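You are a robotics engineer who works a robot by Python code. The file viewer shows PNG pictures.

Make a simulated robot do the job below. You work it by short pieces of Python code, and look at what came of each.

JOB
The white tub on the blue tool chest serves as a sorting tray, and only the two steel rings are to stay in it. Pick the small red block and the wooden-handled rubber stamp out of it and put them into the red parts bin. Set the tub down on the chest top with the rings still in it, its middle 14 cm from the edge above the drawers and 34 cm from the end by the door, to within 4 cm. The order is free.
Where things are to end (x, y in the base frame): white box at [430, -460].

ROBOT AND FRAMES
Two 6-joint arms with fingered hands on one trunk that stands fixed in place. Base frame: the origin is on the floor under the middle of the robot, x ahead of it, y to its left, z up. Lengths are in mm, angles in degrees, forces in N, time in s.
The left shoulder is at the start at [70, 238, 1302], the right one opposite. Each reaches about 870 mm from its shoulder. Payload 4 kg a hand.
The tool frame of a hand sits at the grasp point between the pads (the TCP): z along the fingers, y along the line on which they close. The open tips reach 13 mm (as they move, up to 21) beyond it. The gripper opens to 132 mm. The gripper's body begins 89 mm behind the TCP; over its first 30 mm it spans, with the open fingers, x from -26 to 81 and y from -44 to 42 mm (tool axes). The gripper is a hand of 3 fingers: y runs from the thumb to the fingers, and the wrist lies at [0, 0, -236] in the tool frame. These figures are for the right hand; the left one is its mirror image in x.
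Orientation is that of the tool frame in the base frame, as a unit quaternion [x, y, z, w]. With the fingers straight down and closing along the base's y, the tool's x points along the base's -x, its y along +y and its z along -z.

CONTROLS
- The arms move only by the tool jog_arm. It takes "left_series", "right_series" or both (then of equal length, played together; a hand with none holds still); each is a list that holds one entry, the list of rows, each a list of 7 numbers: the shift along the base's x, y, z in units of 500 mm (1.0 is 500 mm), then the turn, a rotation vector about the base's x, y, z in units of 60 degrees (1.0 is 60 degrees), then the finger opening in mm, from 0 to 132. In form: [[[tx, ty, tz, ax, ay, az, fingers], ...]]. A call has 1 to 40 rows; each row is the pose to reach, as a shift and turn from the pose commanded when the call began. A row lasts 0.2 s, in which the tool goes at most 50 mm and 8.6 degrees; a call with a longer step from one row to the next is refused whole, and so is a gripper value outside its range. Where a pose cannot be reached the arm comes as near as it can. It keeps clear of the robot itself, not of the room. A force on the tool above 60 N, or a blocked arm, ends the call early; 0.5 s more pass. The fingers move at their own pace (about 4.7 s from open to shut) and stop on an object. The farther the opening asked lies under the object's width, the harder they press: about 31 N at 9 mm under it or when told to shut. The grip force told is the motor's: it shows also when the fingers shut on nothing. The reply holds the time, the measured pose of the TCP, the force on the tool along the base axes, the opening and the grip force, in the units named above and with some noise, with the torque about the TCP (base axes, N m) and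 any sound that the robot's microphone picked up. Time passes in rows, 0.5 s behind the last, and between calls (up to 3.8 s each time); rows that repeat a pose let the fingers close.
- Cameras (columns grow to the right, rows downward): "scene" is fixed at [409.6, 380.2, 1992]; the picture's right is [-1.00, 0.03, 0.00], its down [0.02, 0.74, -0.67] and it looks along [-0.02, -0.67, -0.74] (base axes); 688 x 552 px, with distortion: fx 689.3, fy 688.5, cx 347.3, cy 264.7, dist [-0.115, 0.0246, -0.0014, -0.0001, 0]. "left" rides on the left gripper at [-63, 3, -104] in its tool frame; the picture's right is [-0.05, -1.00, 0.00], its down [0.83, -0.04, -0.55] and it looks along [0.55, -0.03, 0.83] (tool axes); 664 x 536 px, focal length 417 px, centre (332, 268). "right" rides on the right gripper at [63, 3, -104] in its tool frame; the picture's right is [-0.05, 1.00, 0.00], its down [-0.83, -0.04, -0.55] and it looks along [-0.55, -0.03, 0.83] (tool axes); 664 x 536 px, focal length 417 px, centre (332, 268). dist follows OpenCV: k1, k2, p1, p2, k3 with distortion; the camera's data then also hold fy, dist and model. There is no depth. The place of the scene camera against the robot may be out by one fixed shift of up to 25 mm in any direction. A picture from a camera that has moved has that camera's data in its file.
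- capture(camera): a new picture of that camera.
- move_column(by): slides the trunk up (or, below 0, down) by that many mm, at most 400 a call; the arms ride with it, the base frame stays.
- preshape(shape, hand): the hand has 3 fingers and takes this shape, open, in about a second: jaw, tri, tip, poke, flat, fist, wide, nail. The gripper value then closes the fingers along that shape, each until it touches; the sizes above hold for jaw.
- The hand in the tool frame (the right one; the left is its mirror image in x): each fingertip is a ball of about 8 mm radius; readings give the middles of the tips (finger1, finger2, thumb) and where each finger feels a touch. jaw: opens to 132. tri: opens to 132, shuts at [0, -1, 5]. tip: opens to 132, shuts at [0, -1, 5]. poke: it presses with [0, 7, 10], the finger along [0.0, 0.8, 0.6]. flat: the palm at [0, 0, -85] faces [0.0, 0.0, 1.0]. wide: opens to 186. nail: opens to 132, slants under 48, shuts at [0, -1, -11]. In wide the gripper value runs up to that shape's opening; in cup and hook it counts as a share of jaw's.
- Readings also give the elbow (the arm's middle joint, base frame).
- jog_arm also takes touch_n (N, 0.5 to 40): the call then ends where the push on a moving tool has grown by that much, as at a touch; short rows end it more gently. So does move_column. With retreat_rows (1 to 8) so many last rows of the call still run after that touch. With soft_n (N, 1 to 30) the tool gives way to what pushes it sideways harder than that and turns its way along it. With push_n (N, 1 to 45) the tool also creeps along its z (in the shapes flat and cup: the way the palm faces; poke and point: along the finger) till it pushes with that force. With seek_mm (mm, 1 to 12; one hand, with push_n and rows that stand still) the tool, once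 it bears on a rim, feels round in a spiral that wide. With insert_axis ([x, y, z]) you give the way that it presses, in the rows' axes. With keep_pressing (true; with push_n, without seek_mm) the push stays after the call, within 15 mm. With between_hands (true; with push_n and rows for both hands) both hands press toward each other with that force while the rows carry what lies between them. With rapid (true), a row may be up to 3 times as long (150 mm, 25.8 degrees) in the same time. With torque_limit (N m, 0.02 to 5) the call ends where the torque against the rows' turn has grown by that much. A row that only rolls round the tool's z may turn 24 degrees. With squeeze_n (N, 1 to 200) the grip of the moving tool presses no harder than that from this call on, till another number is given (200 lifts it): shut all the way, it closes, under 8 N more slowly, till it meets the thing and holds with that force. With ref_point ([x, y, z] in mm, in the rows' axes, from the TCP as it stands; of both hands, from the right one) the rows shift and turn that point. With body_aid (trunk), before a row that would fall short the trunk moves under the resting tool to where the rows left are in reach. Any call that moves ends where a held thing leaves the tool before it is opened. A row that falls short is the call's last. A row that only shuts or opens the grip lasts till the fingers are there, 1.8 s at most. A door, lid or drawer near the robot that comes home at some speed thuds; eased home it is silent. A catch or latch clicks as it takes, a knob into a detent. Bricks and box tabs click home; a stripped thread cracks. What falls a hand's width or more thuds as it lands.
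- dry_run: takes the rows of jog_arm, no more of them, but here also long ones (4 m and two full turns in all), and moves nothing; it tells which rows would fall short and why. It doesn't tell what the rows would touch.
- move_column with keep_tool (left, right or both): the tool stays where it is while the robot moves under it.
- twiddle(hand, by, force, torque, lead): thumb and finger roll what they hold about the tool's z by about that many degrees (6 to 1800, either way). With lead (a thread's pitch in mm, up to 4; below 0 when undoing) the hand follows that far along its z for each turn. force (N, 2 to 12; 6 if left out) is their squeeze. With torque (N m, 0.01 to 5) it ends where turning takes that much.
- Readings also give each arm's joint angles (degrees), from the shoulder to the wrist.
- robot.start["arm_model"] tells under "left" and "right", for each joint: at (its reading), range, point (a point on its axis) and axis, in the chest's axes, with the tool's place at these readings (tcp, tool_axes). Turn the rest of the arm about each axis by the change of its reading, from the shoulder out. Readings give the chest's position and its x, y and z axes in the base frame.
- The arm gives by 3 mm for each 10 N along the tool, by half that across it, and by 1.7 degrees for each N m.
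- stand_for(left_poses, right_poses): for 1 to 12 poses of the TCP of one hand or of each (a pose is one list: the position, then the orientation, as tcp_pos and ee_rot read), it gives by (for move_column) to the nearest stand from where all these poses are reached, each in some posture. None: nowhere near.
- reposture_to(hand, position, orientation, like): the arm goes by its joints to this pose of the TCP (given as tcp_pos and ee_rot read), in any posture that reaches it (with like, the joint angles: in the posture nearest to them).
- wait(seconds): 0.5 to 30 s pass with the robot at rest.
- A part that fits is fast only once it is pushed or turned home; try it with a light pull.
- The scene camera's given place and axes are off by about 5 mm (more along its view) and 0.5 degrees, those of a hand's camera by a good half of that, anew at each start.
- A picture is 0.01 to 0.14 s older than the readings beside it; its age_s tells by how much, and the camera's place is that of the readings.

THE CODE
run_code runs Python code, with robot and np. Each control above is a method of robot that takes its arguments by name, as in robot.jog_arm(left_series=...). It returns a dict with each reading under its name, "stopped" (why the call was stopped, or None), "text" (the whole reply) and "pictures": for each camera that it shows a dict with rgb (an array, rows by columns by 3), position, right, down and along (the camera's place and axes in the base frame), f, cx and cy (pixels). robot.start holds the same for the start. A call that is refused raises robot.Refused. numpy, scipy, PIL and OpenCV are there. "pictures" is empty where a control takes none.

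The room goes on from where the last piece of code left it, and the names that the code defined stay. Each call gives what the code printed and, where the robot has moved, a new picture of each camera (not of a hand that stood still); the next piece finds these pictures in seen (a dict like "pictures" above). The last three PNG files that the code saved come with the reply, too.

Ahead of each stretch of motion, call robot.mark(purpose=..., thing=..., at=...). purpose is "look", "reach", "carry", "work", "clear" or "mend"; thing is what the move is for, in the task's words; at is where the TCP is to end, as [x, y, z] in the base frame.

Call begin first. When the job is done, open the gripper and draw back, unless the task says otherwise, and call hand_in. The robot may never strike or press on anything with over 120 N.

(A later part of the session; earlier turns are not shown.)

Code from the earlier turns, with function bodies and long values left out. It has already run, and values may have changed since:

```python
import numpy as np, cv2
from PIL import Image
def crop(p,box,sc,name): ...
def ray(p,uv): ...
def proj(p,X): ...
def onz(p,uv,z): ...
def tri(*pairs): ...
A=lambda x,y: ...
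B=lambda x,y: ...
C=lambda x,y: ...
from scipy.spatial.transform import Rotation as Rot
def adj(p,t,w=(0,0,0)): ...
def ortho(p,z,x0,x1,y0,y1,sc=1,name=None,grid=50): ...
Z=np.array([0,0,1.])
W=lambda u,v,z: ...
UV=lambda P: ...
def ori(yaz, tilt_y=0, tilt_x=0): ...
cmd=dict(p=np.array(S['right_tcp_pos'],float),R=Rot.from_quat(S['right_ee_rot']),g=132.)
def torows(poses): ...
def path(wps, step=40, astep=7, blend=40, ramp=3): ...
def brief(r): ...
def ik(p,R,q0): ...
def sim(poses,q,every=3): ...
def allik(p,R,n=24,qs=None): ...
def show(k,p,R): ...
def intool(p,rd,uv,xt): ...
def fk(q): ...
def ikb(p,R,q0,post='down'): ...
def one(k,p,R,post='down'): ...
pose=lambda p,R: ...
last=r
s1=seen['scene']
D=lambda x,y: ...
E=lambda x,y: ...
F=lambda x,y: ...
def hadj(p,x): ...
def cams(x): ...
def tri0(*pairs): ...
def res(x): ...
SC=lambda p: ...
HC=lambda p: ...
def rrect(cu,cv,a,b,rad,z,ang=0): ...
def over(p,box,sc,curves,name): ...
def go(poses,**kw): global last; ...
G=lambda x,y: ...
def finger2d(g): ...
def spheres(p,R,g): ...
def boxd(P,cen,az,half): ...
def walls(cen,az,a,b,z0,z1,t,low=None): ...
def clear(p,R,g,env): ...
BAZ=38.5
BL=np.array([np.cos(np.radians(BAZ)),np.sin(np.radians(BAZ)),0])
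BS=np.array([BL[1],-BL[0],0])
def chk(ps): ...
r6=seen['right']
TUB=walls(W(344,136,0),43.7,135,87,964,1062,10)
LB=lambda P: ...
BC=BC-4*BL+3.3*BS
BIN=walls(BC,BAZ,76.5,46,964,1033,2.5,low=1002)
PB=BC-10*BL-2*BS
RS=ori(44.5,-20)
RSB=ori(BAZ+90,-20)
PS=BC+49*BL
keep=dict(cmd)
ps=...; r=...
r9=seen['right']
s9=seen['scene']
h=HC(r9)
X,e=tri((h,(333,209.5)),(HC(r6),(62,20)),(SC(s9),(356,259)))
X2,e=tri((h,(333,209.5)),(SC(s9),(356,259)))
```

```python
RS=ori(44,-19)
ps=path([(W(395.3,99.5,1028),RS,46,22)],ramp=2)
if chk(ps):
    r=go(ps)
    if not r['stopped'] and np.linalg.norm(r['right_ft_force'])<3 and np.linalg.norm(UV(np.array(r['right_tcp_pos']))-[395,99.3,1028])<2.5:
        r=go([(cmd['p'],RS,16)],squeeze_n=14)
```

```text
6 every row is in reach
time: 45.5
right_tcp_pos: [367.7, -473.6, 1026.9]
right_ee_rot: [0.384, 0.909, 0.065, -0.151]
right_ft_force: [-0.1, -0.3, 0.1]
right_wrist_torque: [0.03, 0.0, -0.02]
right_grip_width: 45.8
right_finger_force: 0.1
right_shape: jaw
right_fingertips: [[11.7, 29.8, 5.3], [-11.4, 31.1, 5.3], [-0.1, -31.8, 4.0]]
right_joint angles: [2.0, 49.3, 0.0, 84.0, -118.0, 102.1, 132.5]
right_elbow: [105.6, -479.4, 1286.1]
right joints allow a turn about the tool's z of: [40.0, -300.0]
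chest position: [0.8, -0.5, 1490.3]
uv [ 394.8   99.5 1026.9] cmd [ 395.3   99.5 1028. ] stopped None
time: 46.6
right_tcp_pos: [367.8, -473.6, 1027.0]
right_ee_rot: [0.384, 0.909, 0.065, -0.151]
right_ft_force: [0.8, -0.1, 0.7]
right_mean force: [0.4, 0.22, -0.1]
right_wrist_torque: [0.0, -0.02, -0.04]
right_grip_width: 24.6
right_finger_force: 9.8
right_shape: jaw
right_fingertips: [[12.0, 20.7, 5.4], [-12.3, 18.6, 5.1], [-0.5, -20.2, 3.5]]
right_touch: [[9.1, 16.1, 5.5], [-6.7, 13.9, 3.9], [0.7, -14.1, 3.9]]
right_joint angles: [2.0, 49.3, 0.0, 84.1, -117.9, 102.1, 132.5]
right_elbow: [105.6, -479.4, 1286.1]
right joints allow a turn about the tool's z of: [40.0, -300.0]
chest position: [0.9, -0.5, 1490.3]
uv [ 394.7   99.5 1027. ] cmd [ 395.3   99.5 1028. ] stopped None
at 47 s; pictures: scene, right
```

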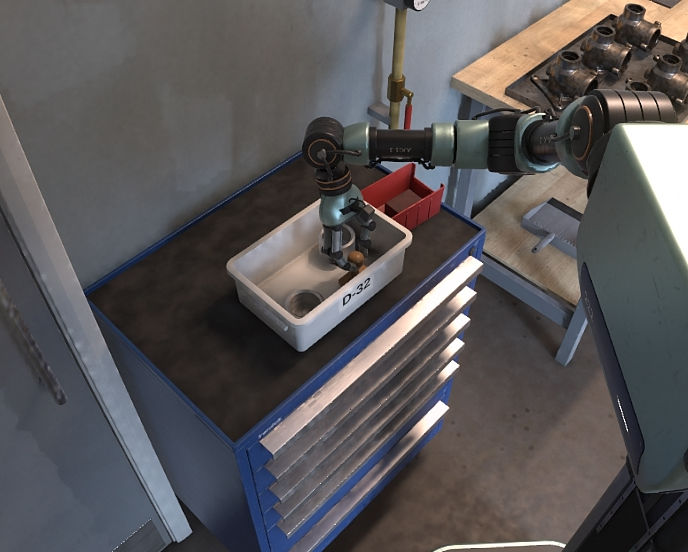

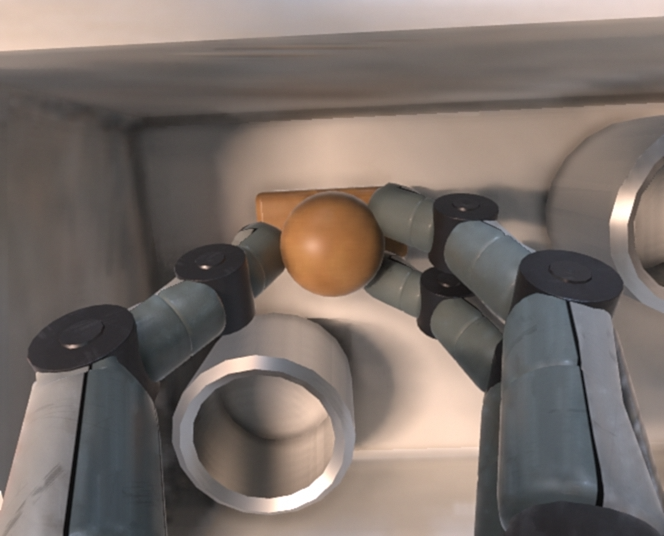

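```python
rd10=last;r10=seen['right']
Rm=Rot.from_quat(rd10['right_ee_rot']);pm=np.array(rd10['right_tcp_pos'])
ST=Rm.inv().apply(np.array([W(394+a,98+b,z) for a in(-30,0,30) for b in(-14,14) for z in(966,982)])-pm)
TUB=walls(W(345,138,0),43.8,135.5,86.5,964,1062,10)
bl=[LB(onz(SC(s9),(320+x/6-.5,150+y/6-.5),997)) for x,y in((392,318),(537,233),(465,378))];print('block in bin',bl)
BLK={'block':(BC-10*BL-2*BS+981.5*Z,BAZ,np.array([34,24,15.5]))}
def sclear(p,R):
    P=p+R.apply(ST);return [round(float(min(boxd(P,*b).min() for b in env.values()))) for env in(TUB,BIN,BLK)]
RSB=ori(BAZ+90,-19);PS=BC+48*BL
ps=path([(W(398,106,1138),ori(46,-20),14,30),(W(470,140,1148),ori(85,-24,-3),14,25),(PS+1142*Z+5*BL+5*BS,ori(BAZ+90,-23,-8),14,25),(PS+1098*Z+2*BL+3*BS,ori(BAZ+90,-21,-4),14,20)],ramp=2.5,astep=8)
ps2=ps+[(PS+1070*Z,ori(BAZ+90,-20,-2),14),(PS+1045*Z,RSB,14),(PS+1028*Z,RSB,14)]
sim(ps2,last['right_joint angles'],1);chk(ps2)
print([sclear(p,R) for p,R,g in ps2]);print([min(clear(p,R,25,TUB).values()) for p,R,g in ps2]);print(clear(PS+1027*Z,RSB,35,BIN))
```

```text
block in bin [array([ 24.1,  19.8, 997. ]), array([-44. ,  19.6, 997. ]), array([ 24.8, -17.8, 997. ])]
0 [ 368. -474. 1034.] [   2.   50.    0.   84. -117.  103.  133.] 0.0 elbow [ 109. -482. 1285.]
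1 [ 368. -475. 1051.] [   2.   52.    0.   86. -115.  104.  134.] 0.0 elbow [ 109. -490. 1293.]
2 [ 369. -477. 1077.] [   3.   55.    0.   88. -111.  106.  136.] 0.0 elbow [ 109. -500. 1308.]
3 [ 369. -479. 1106.] [   3.   59.    0.   90. -107.  107.  137.] 0.0 elbow [ 110. -511. 1325.]
4 [ 368. -484. 1127.] [   4.   61.    0.   91. -105.  109.  136.] 0.0 elbow [ 113. -517. 1337.]
5 [ 365. -495. 1139.] [   6.   62.    0.   90. -105.  112.  130.] 0.0 elbow [ 116. -519. 1341.]
6 [ 360. -509. 1142.] [   7.   61.    0.   88. -108.  115.  121.] 0.0 elbow [ 120. -518. 1341.]
7 [ 354. -525. 1144.] [   9.   61.    0.   86. -111.  118.  111.] 0.0 elbow [ 124. -517. 1340.]
8 [ 348. -540. 1146.] [   9.   61.    0.   85. -114.  119.  101.] 0.0 elbow [ 126. -517. 1341.]
9 [ 343. -554. 1147.] [   9.   61.    0.   84. -116.  120.   91.] 0.0 elbow [ 126. -518. 1342.]
10 [ 337. -567. 1147.] [   9.   62.    0.   83. -118.  120.   82.] 0.0 elbow [ 123. -520. 1346.]
11 [ 332. -579. 1146.] [   7.   63.    0.   84. -120.  119.   74.] 0.0 elbow [ 119. -524. 1351.]
12 [ 326. -592. 1145.] [   5.   65.    0.   84. -120.  117.   66.] 0.0 elbow [ 112. -528. 1358.]
13 [ 321. -604. 1144.] [   2.   68.    0.   85. -119.  114.   58.] 0.0 elbow [ 105. -534. 1369.]
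14 [ 316. -614. 1140.] [  -2.   71.    0.   86. -118.  110.   53.] 0.0 elbow [  97. -540. 1382.]
15 [ 313. -620. 1129.] [  -6.   73.    0.   87. -116.  104.   50.] 0.0 elbow [  90. -544. 1393.]
16 [ 311. -621. 1113.] [ -10.   74.    0.   88. -116.  100.   51.] 0.0 elbow [  85. -545. 1397.]
17 [ 310. -621. 1102.] [ -12.   74.    0.   88. -116.   97.   51.] 0.0 elbow [  82. -545. 1396.]
18 [ 310. -621. 1098.] [ -12.   74.    0.   88. -116.   96.   51.] 0.0 elbow [  81. -545. 1395.]
19 [ 306. -620. 1070.] [ -15.   72.    0.   89. -119.   91.   52.] 0.0 elbow [  73. -542. 1385.]
20 [ 306. -620. 1045.] [ -16.   68.    0.   88. -124.   88.   52.] 0.0 elbow [  68. -535. 1367.]
21 [ 306. -620. 1028.] [ -13.   64.    0.   86. -128.   89.   49.] 0.0 elbow [  67. -525. 1346.]
22 right hand would fall short: row 8, 9, 10, 11, 12 (row 8: joint 5 at its end (1 is at the shoulder); short by 7.0 mm and 3.0 degrees; another posture of the arm reaches the last pose; with body_aid the robot looks for a place from which the rows are in reach)
[[33, 81, 139], [34, 81, 139], [35, 80, 140], [36, 80, 145], [38, 82, 150], [40, 79, 148], [29, 68, 136], [22, 60, 125], [22, 55, 115], [22, 54, 108], [22, 53, 102], [22, 50, 96], [22, 47, 91], [25, 46, 87], [31, 43, 81], [33, 35, 70], [35, 23, 55], [35, 18, 44], [35, 16, 40], [36, 13, 14], [36, 15, 8], [36, 15, 8]]
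[28.0, 28.9, 33.3, 51.3, 69.8, 78.5, 74.5, 71.7, 71.2, 71.7, 71.5, 68.6, 67.6, 67.9, 67.5, 60.8, 49.0, 41.3, 38.9, 26.8, 16.7, 10.1]
{'near': 3.2, 'far': 106.2, 'front': 2.2, 'back': 4.0}
at 47 s; pictures: scene
```

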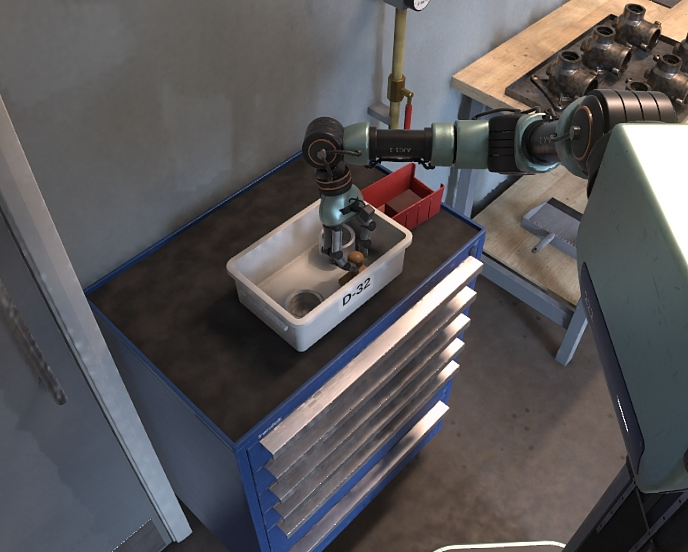

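```python
PS=BC+47*BL+1*BS
ps=path([(W(398,106,1138),ori(46,-19),14,30),(W(470,138,1146),ori(85,-19,-2),14,25),(PS+1141*Z+5*BL+4*BS,ori(BAZ+90,-22,-8),14,25),(PS+1098*Z+2*BL+2*BS,ori(BAZ+90,-21,-4),14,20)],ramp=2.5,astep=8)
sim(ps,last['right_joint angles'],2);print([sclear(p,R)[0] for p,R,g in ps])
if chk(ps):
    robot.mark(purpose="carry",thing="wooden-handled rubber stamp",at=list(map(float,(PS+1027*Z).round())))
    r=go(ps)
```

```text
0 [ 368. -474. 1034.] [   2.   50.    0.   84. -117.  103.  133.] 0.0 elbow [ 109. -482. 1285.]
2 [ 369. -477. 1077.] [   2.   55.    0.   89. -111.  105.  136.] 0.0 elbow [ 108. -501. 1309.]
4 [ 368. -484. 1127.] [   3.   62.    0.   92. -104.  108.  137.] 0.0 elbow [ 109. -521. 1342.]
6 [ 359. -509. 1141.] [   4.   65.    0.   91. -105.  110.  122.] 0.0 elbow [ 109. -527. 1355.]
8 [ 348. -538. 1144.] [   2.   67.    0.   90. -107.  110.  104.] 0.0 elbow [ 106. -533. 1367.]
10 [ 336. -566. 1145.] [   1.   69.    0.   88. -109.  110.   87.] 0.0 elbow [ 102. -537. 1376.]
12 [ 326. -591. 1143.] [  -1.   70.    0.   87. -113.  110.   69.] 0.0 elbow [  99. -539. 1382.]
14 [ 315. -614. 1139.] [  -5.   73.    0.   87. -114.  106.   54.] 0.0 elbow [  93. -545. 1396.]
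16 [ 310. -622. 1113.] [ -11.   75.    0.   88. -114.   99.   51.] 0.0 elbow [  84. -547. 1402.]
18 [ 309. -622. 1098.] [ -13.   74.    0.   88. -116.   96.   51.] 0.0 elbow [  81. -546. 1397.]
[33, 34, 35, 37, 39, 40, 29, 21, 21, 21, 21, 21, 21, 24, 30, 33, 35, 36, 36]
19 every row is in reach
time: 50.9
right_tcp_pos: [308.6, -622.8, 1098.2]
right_ee_rot: [-0.316, 0.93, -0.024, -0.185]
right_ft_force: [0.3, -0.1, -1.3]
right_wrist_torque: [0.03, -0.02, -0.01]
right_grip_width: 23.3
right_finger_force: 10.4
right_shape: jaw
right_fingertips: [[12.0, 20.7, 5.4], [-12.3, 18.6, 5.1], [-0.5, -20.2, 3.5]]
right_touch: [[9.4, 16.1, 6.3], [-7.5, 13.5, 5.2], [0.8, -14.0, 5.0]]
right_joint angles: [-12.8, 74.3, 0.0, 88.6, -115.3, 95.8, 51.7]
right_elbow: [80.3, -546.9, 1398.1]
right joints allow a turn about the tool's z of: [120.0, -220.0]
chest position: [0.6, -1.0, 1490.3]
uv [ 541.8  163.8 1098.2] cmd [ 541.2  163.4 1098. ] stopped None
at 51 s; pictures: scene, right
```

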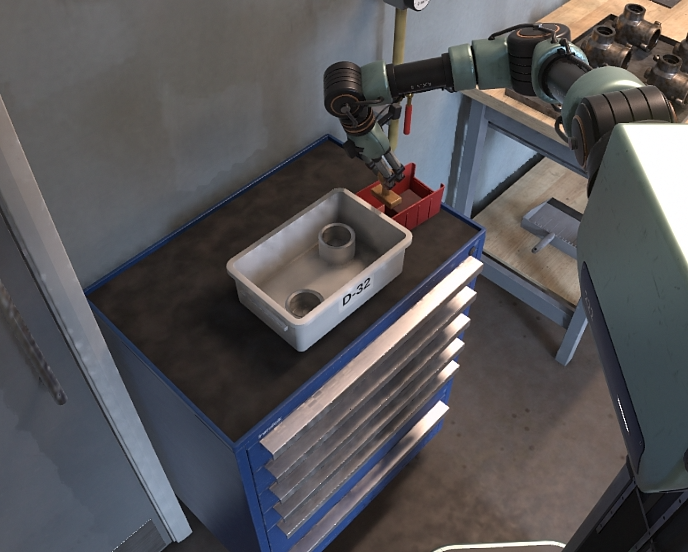

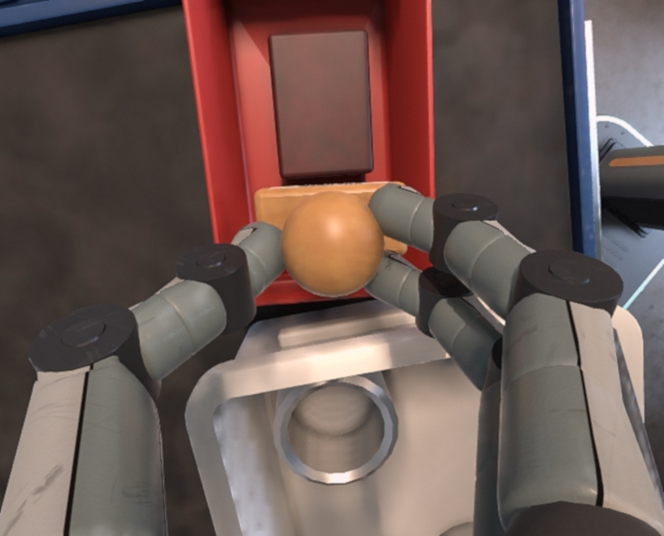

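```python
r11=seen['right'];h=HC(r11)
print('block',[LB(onz(h,uv,997)) for uv in((270,34),(367,30),(371,173),(281,178))])
print('bin outer',[LB(onz(h,uv,1033)) for uv in((181,0),(213,235),(431,0),(435,195),(262,305),(360,300))])
print('tub outer',[UV(onz(h,uv,1061)) for uv in((225,375),(430,345))])
crop(r11,(170,130,470,400),3,'a.png')
```

```text
block [array([-40.7,  18.7, 997. ]), array([-39.9, -28.3, 997. ]), array([ 27.9, -26.7, 997. ]), array([ 27.1,  20.1, 997. ])]
bin outer [array([ -43.7,   50.1, 1033. ]), array([  49.4,   50.1, 1033. ]), array([ -38.6,  -49.2, 1033. ]), array([  39.4,  -49.4, 1033. ]), array([  83.4,   32.3, 1033. ]), array([  85.1,  -13.1, 1033. ])]
tub outer [array([ 492.4,  212.4, 1061. ]), array([ 488. ,  128.3, 1061. ])]
at 51 s; pictures: a.png
```

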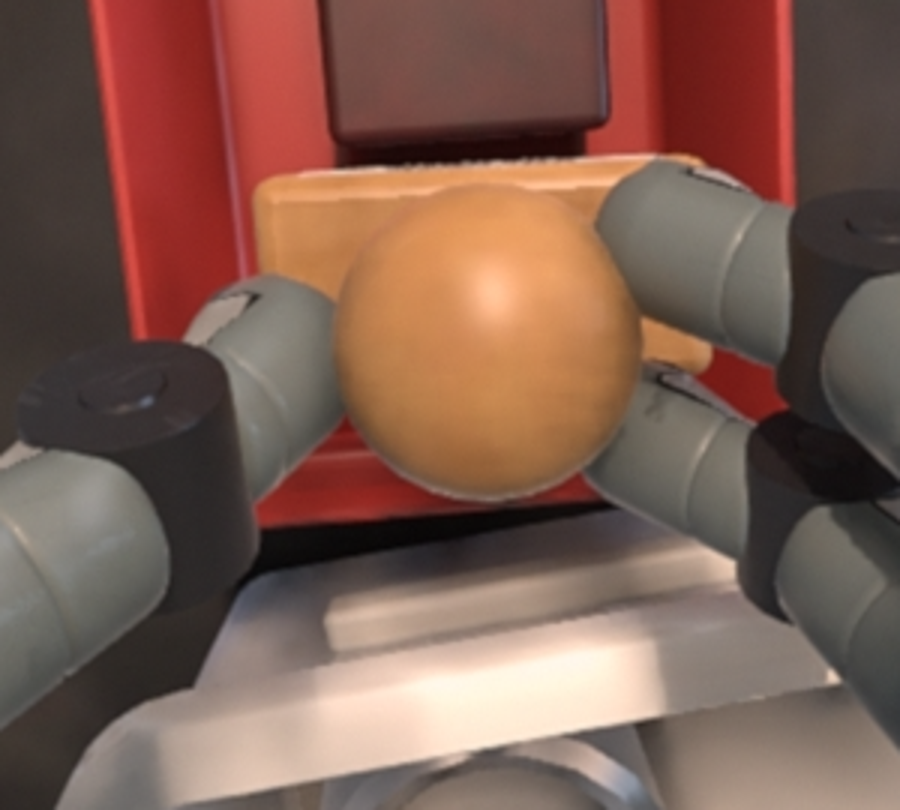

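```python
PS=BC+48.5*BL+0.5*BS
ps=path([(PS+1068*Z,ori(BAZ+90,-19.3,-1.5),14,18),(PS+1035*Z,RSB,14,15)],ramp=2)
print([sclear(p,R) for p,R,g in ps])
if chk(ps):
    r=go(ps)
    if not r['stopped'] and r['right_ft_force'][2]<1:
        r=go([(PS+z*Z,RSB,14) for z in(1032,1030,1028,1026.5,1025.5,1024.5)],touch_n=2.5)
```

```text
[[36, 14, 36], [36, 14, 24], [36, 15, 11], [36, 15, 9], [36, 15, 9], [36, 15, 9]]
6 every row is in reach
time: 52.4
right_tcp_pos: [305.9, -619.7, 1035.2]
right_ee_rot: [-0.323, 0.932, -0.052, -0.157]
right_ft_force: [-0.5, -0.1, -0.4]
right_wrist_torque: [0.0, -0.02, -0.02]
right_grip_width: 23.2
right_finger_force: 10.0
right_shape: jaw
right_fingertips: [[12.0, 20.7, 5.4], [-12.3, 18.6, 5.1], [-0.5, -20.2, 3.5]]
right_touch: [[8.5, 16.0, 4.8], [-7.3, 14.1, 4.7], [0.8, -13.9, 3.8]]
right_joint angles: [-14.0, 65.6, 0.0, 86.8, -125.9, 89.4, 50.5]
right_elbow: [66.3, -528.4, 1353.7]
right joints allow a turn about the tool's z of: [120.0, -220.0]
chest position: [0.7, -0.9, 1490.3]
uv [ 541.5  159.7 1035.2] cmd [ 541.4  160.9 1035. ] stopped None
time: 54.1
right_tcp_pos: [307.3, -619.5, 1027.0]
right_ee_rot: [-0.323, 0.932, -0.052, -0.157]
right_ft_force: [-1.0, 0.7, 0.6]
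right_wrist_torque: [-0.06, 0.0, 0.01]
right_grip_width: 23.9
right_finger_force: 11.3
right_shape: jaw
right_fingertips: [[12.1, 19.9, 5.6], [-11.4, 18.5, 5.2], [-0.5, -20.2, 3.5]]
right_touch: [[8.8, 15.8, 5.5], [-6.5, 14.9, 3.7], [1.4, -13.3, 3.6]]
right_joint angles: [-12.6, 63.3, 0.0, 85.5, -128.3, 89.9, 49.2]
right_elbow: [67.6, -522.7, 1344.1]
right joints allow a turn about the tool's z of: [120.0, -220.0]
chest position: [0.8, -1.0, 1490.3]
stopped in row 6 (right hand): the force on the tool changed by as much as was asked; the commanded pose now lies on the row's line, as far along as the tool got
uv [ 540.4  160.5 1027. ] cmd [ 540.4  160.5 1027. ] stopped stopped in row 6 (right hand): the force on the tool changed by as much as was asked; the commanded pose now lies on the row's line, as far along as the tool got
at 54 s; pictures: scene, right
```

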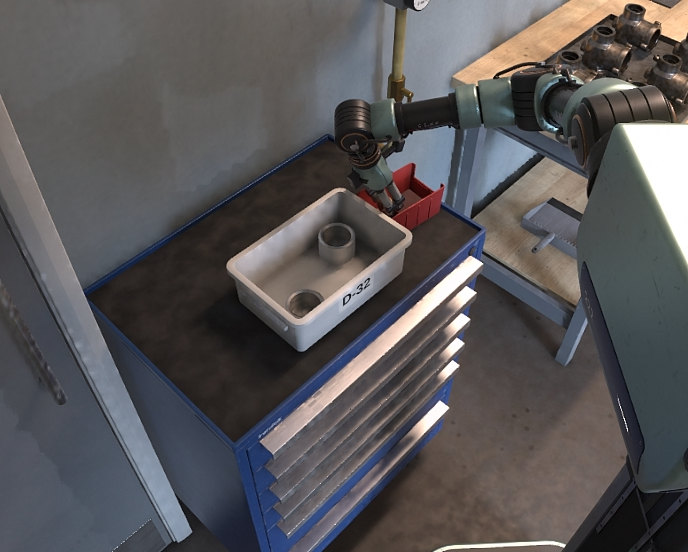

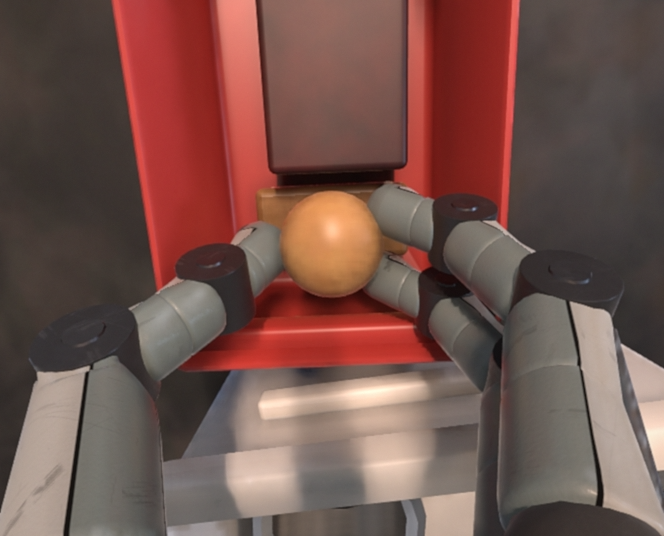

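```python
PE=PS+45*BL+12*BS+1185*Z;RE=ori(BAZ+90,-20,-6);one('end',PE,RE)
robot.mark(purpose="clear",thing="wooden-handled rubber stamp",at=list(map(float,PE.round())))
r=go([(cmd['p'],cmd['R'],36)])
if not r['stopped'] and r['right_grip_width']>33:
    cmd.update(p=np.array(r['right_tcp_pos'],float),R=Rot.from_quat(r['right_ee_rot']))
    ps=path([(PS+5*BL+1055*Z,RSB,36,14),(PS+20*BL+4*BS+1100*Z,ori(BAZ+90,-20,-3),46,25),(PE,RE,66,28)],ramp=2)
    print([min(clear(*p,TUB).values()) for p in ps],[min(clear(*p,BIN).values()) for p in ps])
    if chk(ps):r=go(ps)
```

```text
end [   7.   69.    0.   89. -119.  115.   49.] 0.0 NO [ 114. -538. 1382.]
time: 55.5
right_tcp_pos: [307.3, -619.9, 1026.9]
right_ee_rot: [-0.323, 0.932, -0.052, -0.157]
right_ft_force: [1.3, -2.0, 0.0]
right_mean force: [0.32, -0.42, 0.01]
right_wrist_torque: [0.0, 0.0, -0.01]
right_grip_width: 35.0
right_finger_force: 0.0
right_shape: jaw
right_fingertips: [[11.7, 25.7, 4.9], [-11.7, 25.1, 4.4], [0.3, -27.7, 4.4]]
right_touch: [-, [-12.1, 50.4, -12.8], -]
right_joint angles: [-12.6, 63.4, 0.0, 85.5, -128.2, 89.8, 49.2]
right_elbow: [67.6, -522.7, 1344.1]
right joints allow a turn about the tool's z of: [120.0, -220.0]
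chest position: [1.5, -0.4, 1489.8]
uv [ 540.7  160.8 1026.9] cmd [ 540.4  160.5 1027. ] stopped None
[9.1, 11.5, 14.6, 17.6, 25.3, 44.0, 65.8, 87.6, 102.1, 107.4] [2.9, 5.3, 10.2, 25.9, 48.5, 71.5, 93.1, 114.8, 130.5, 136.1]
10 every row is in reach
time: 58.2
right_tcp_pos: [349.6, -602.0, 1185.8]
right_ee_rot: [-0.317, 0.931, -0.009, -0.181]
right_ft_force: [-0.7, -0.1, 0.8]
right_wrist_torque: [-0.04, -0.03, 0.04]
right_grip_width: 65.6
right_finger_force: 0.0
right_shape: jaw
right_fingertips: [[12.0, 40.9, 4.5], [-12.8, 39.9, 5.0], [0.0, -42.2, 4.1]]
right_joint angles: [5.8, 70.4, 0.0, 89.5, -118.2, 114.7, 49.6]
right_elbow: [109.0, -539.9, 1387.6]
right joints allow a turn about the tool's z of: [120.0, -220.0]
chest position: [1.7, -0.1, 1489.8]
uv [ 498.   177.9 1185.8] cmd [ 498.   177.7 1185. ] stopped None
at 58 s; pictures: scene, right
```

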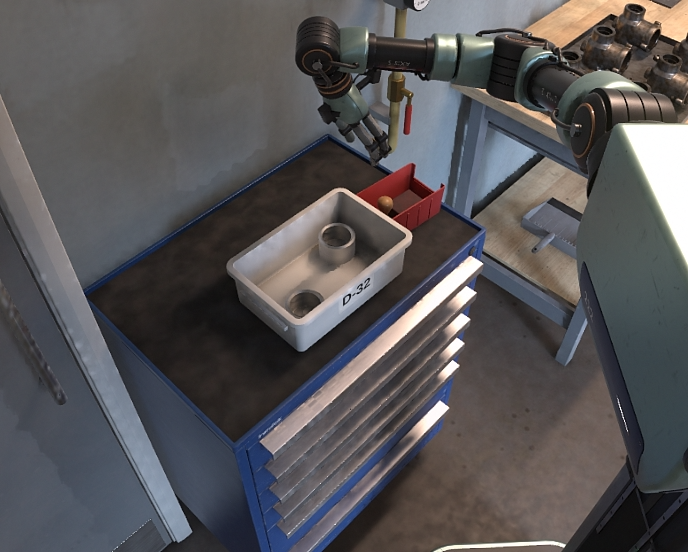

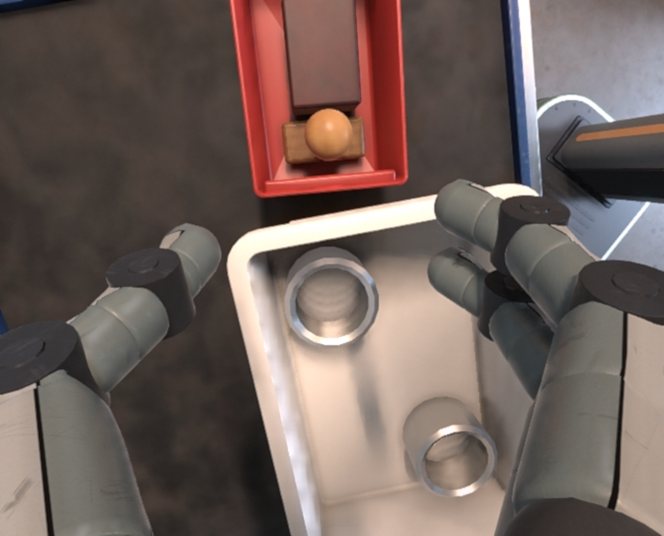

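```python
sE=seen['scene']
P=np.array([onz(SC(sE),uv,1061) for uv in((226,265),(301,325),(412,236),(341,187.5))]);m=P.mean(0)
fl,bl_,fr=[onz(SC(sE),uv,974) for uv in((233.5,446),(83,292),(485.5,228.5))]
dist=lambda a,b:abs(np.cross((b-a)/np.linalg.norm(b-a),m-a)[2])
print('tub middle',m,'from drawer edge',dist(fl,fr),'from door end',dist(fl,bl_))
a=np.hstack([s1['rgb'][150:255,345:460],sE['rgb'][150:255,345:460]]);Image.fromarray(a).resize((1150,525),Image.BICUBIC).save('a.png')
over(SC(sE),(200,150,460,370),4,[rrect(*UV(m)[:2],145,95,14,1061,-1)],'b.png')
```

```text
tub middle [ 427.8 -461.  1061. ] from drawer edge 138.96561785879646 from door end 337.05164176306425
at 58 s; pictures: a.png, b.png
```

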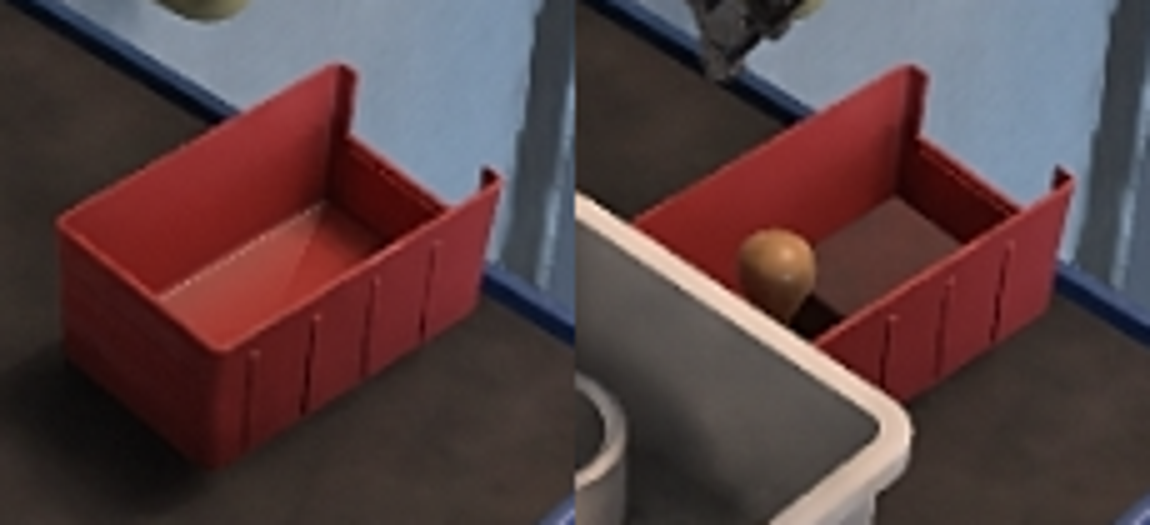

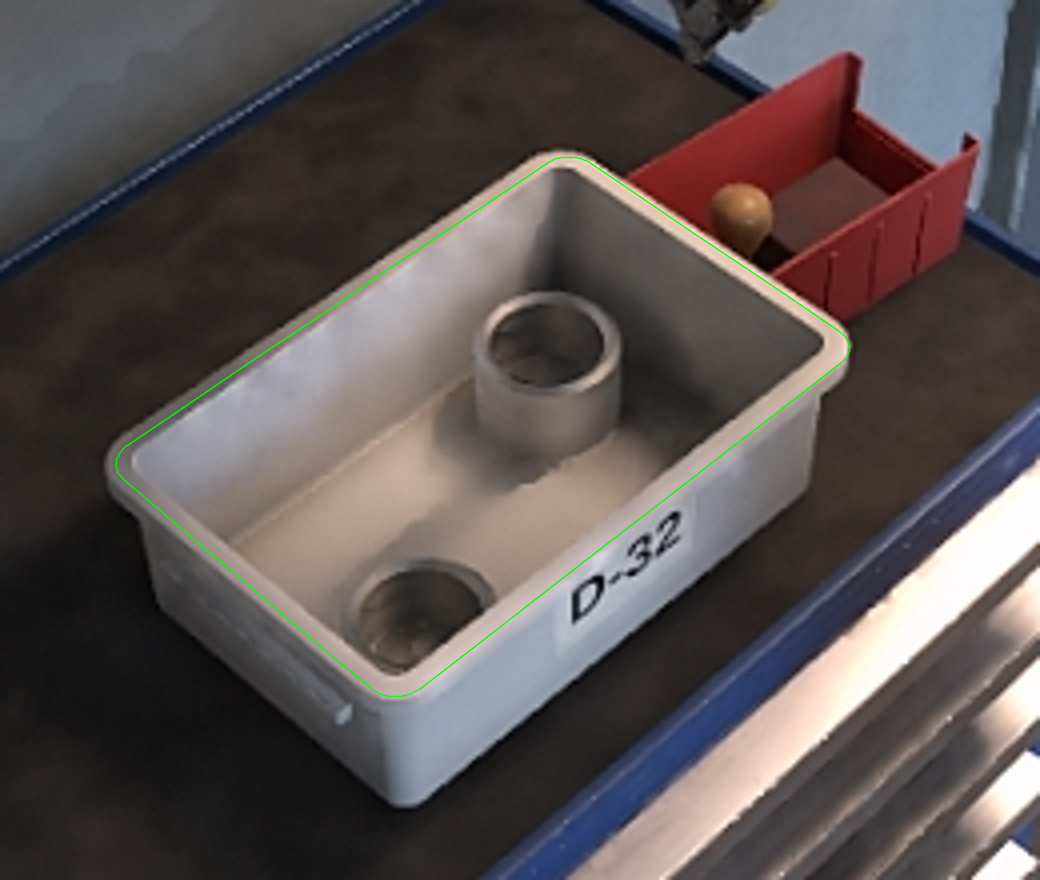

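Request:
hand_in()

```text
Handed in.
```

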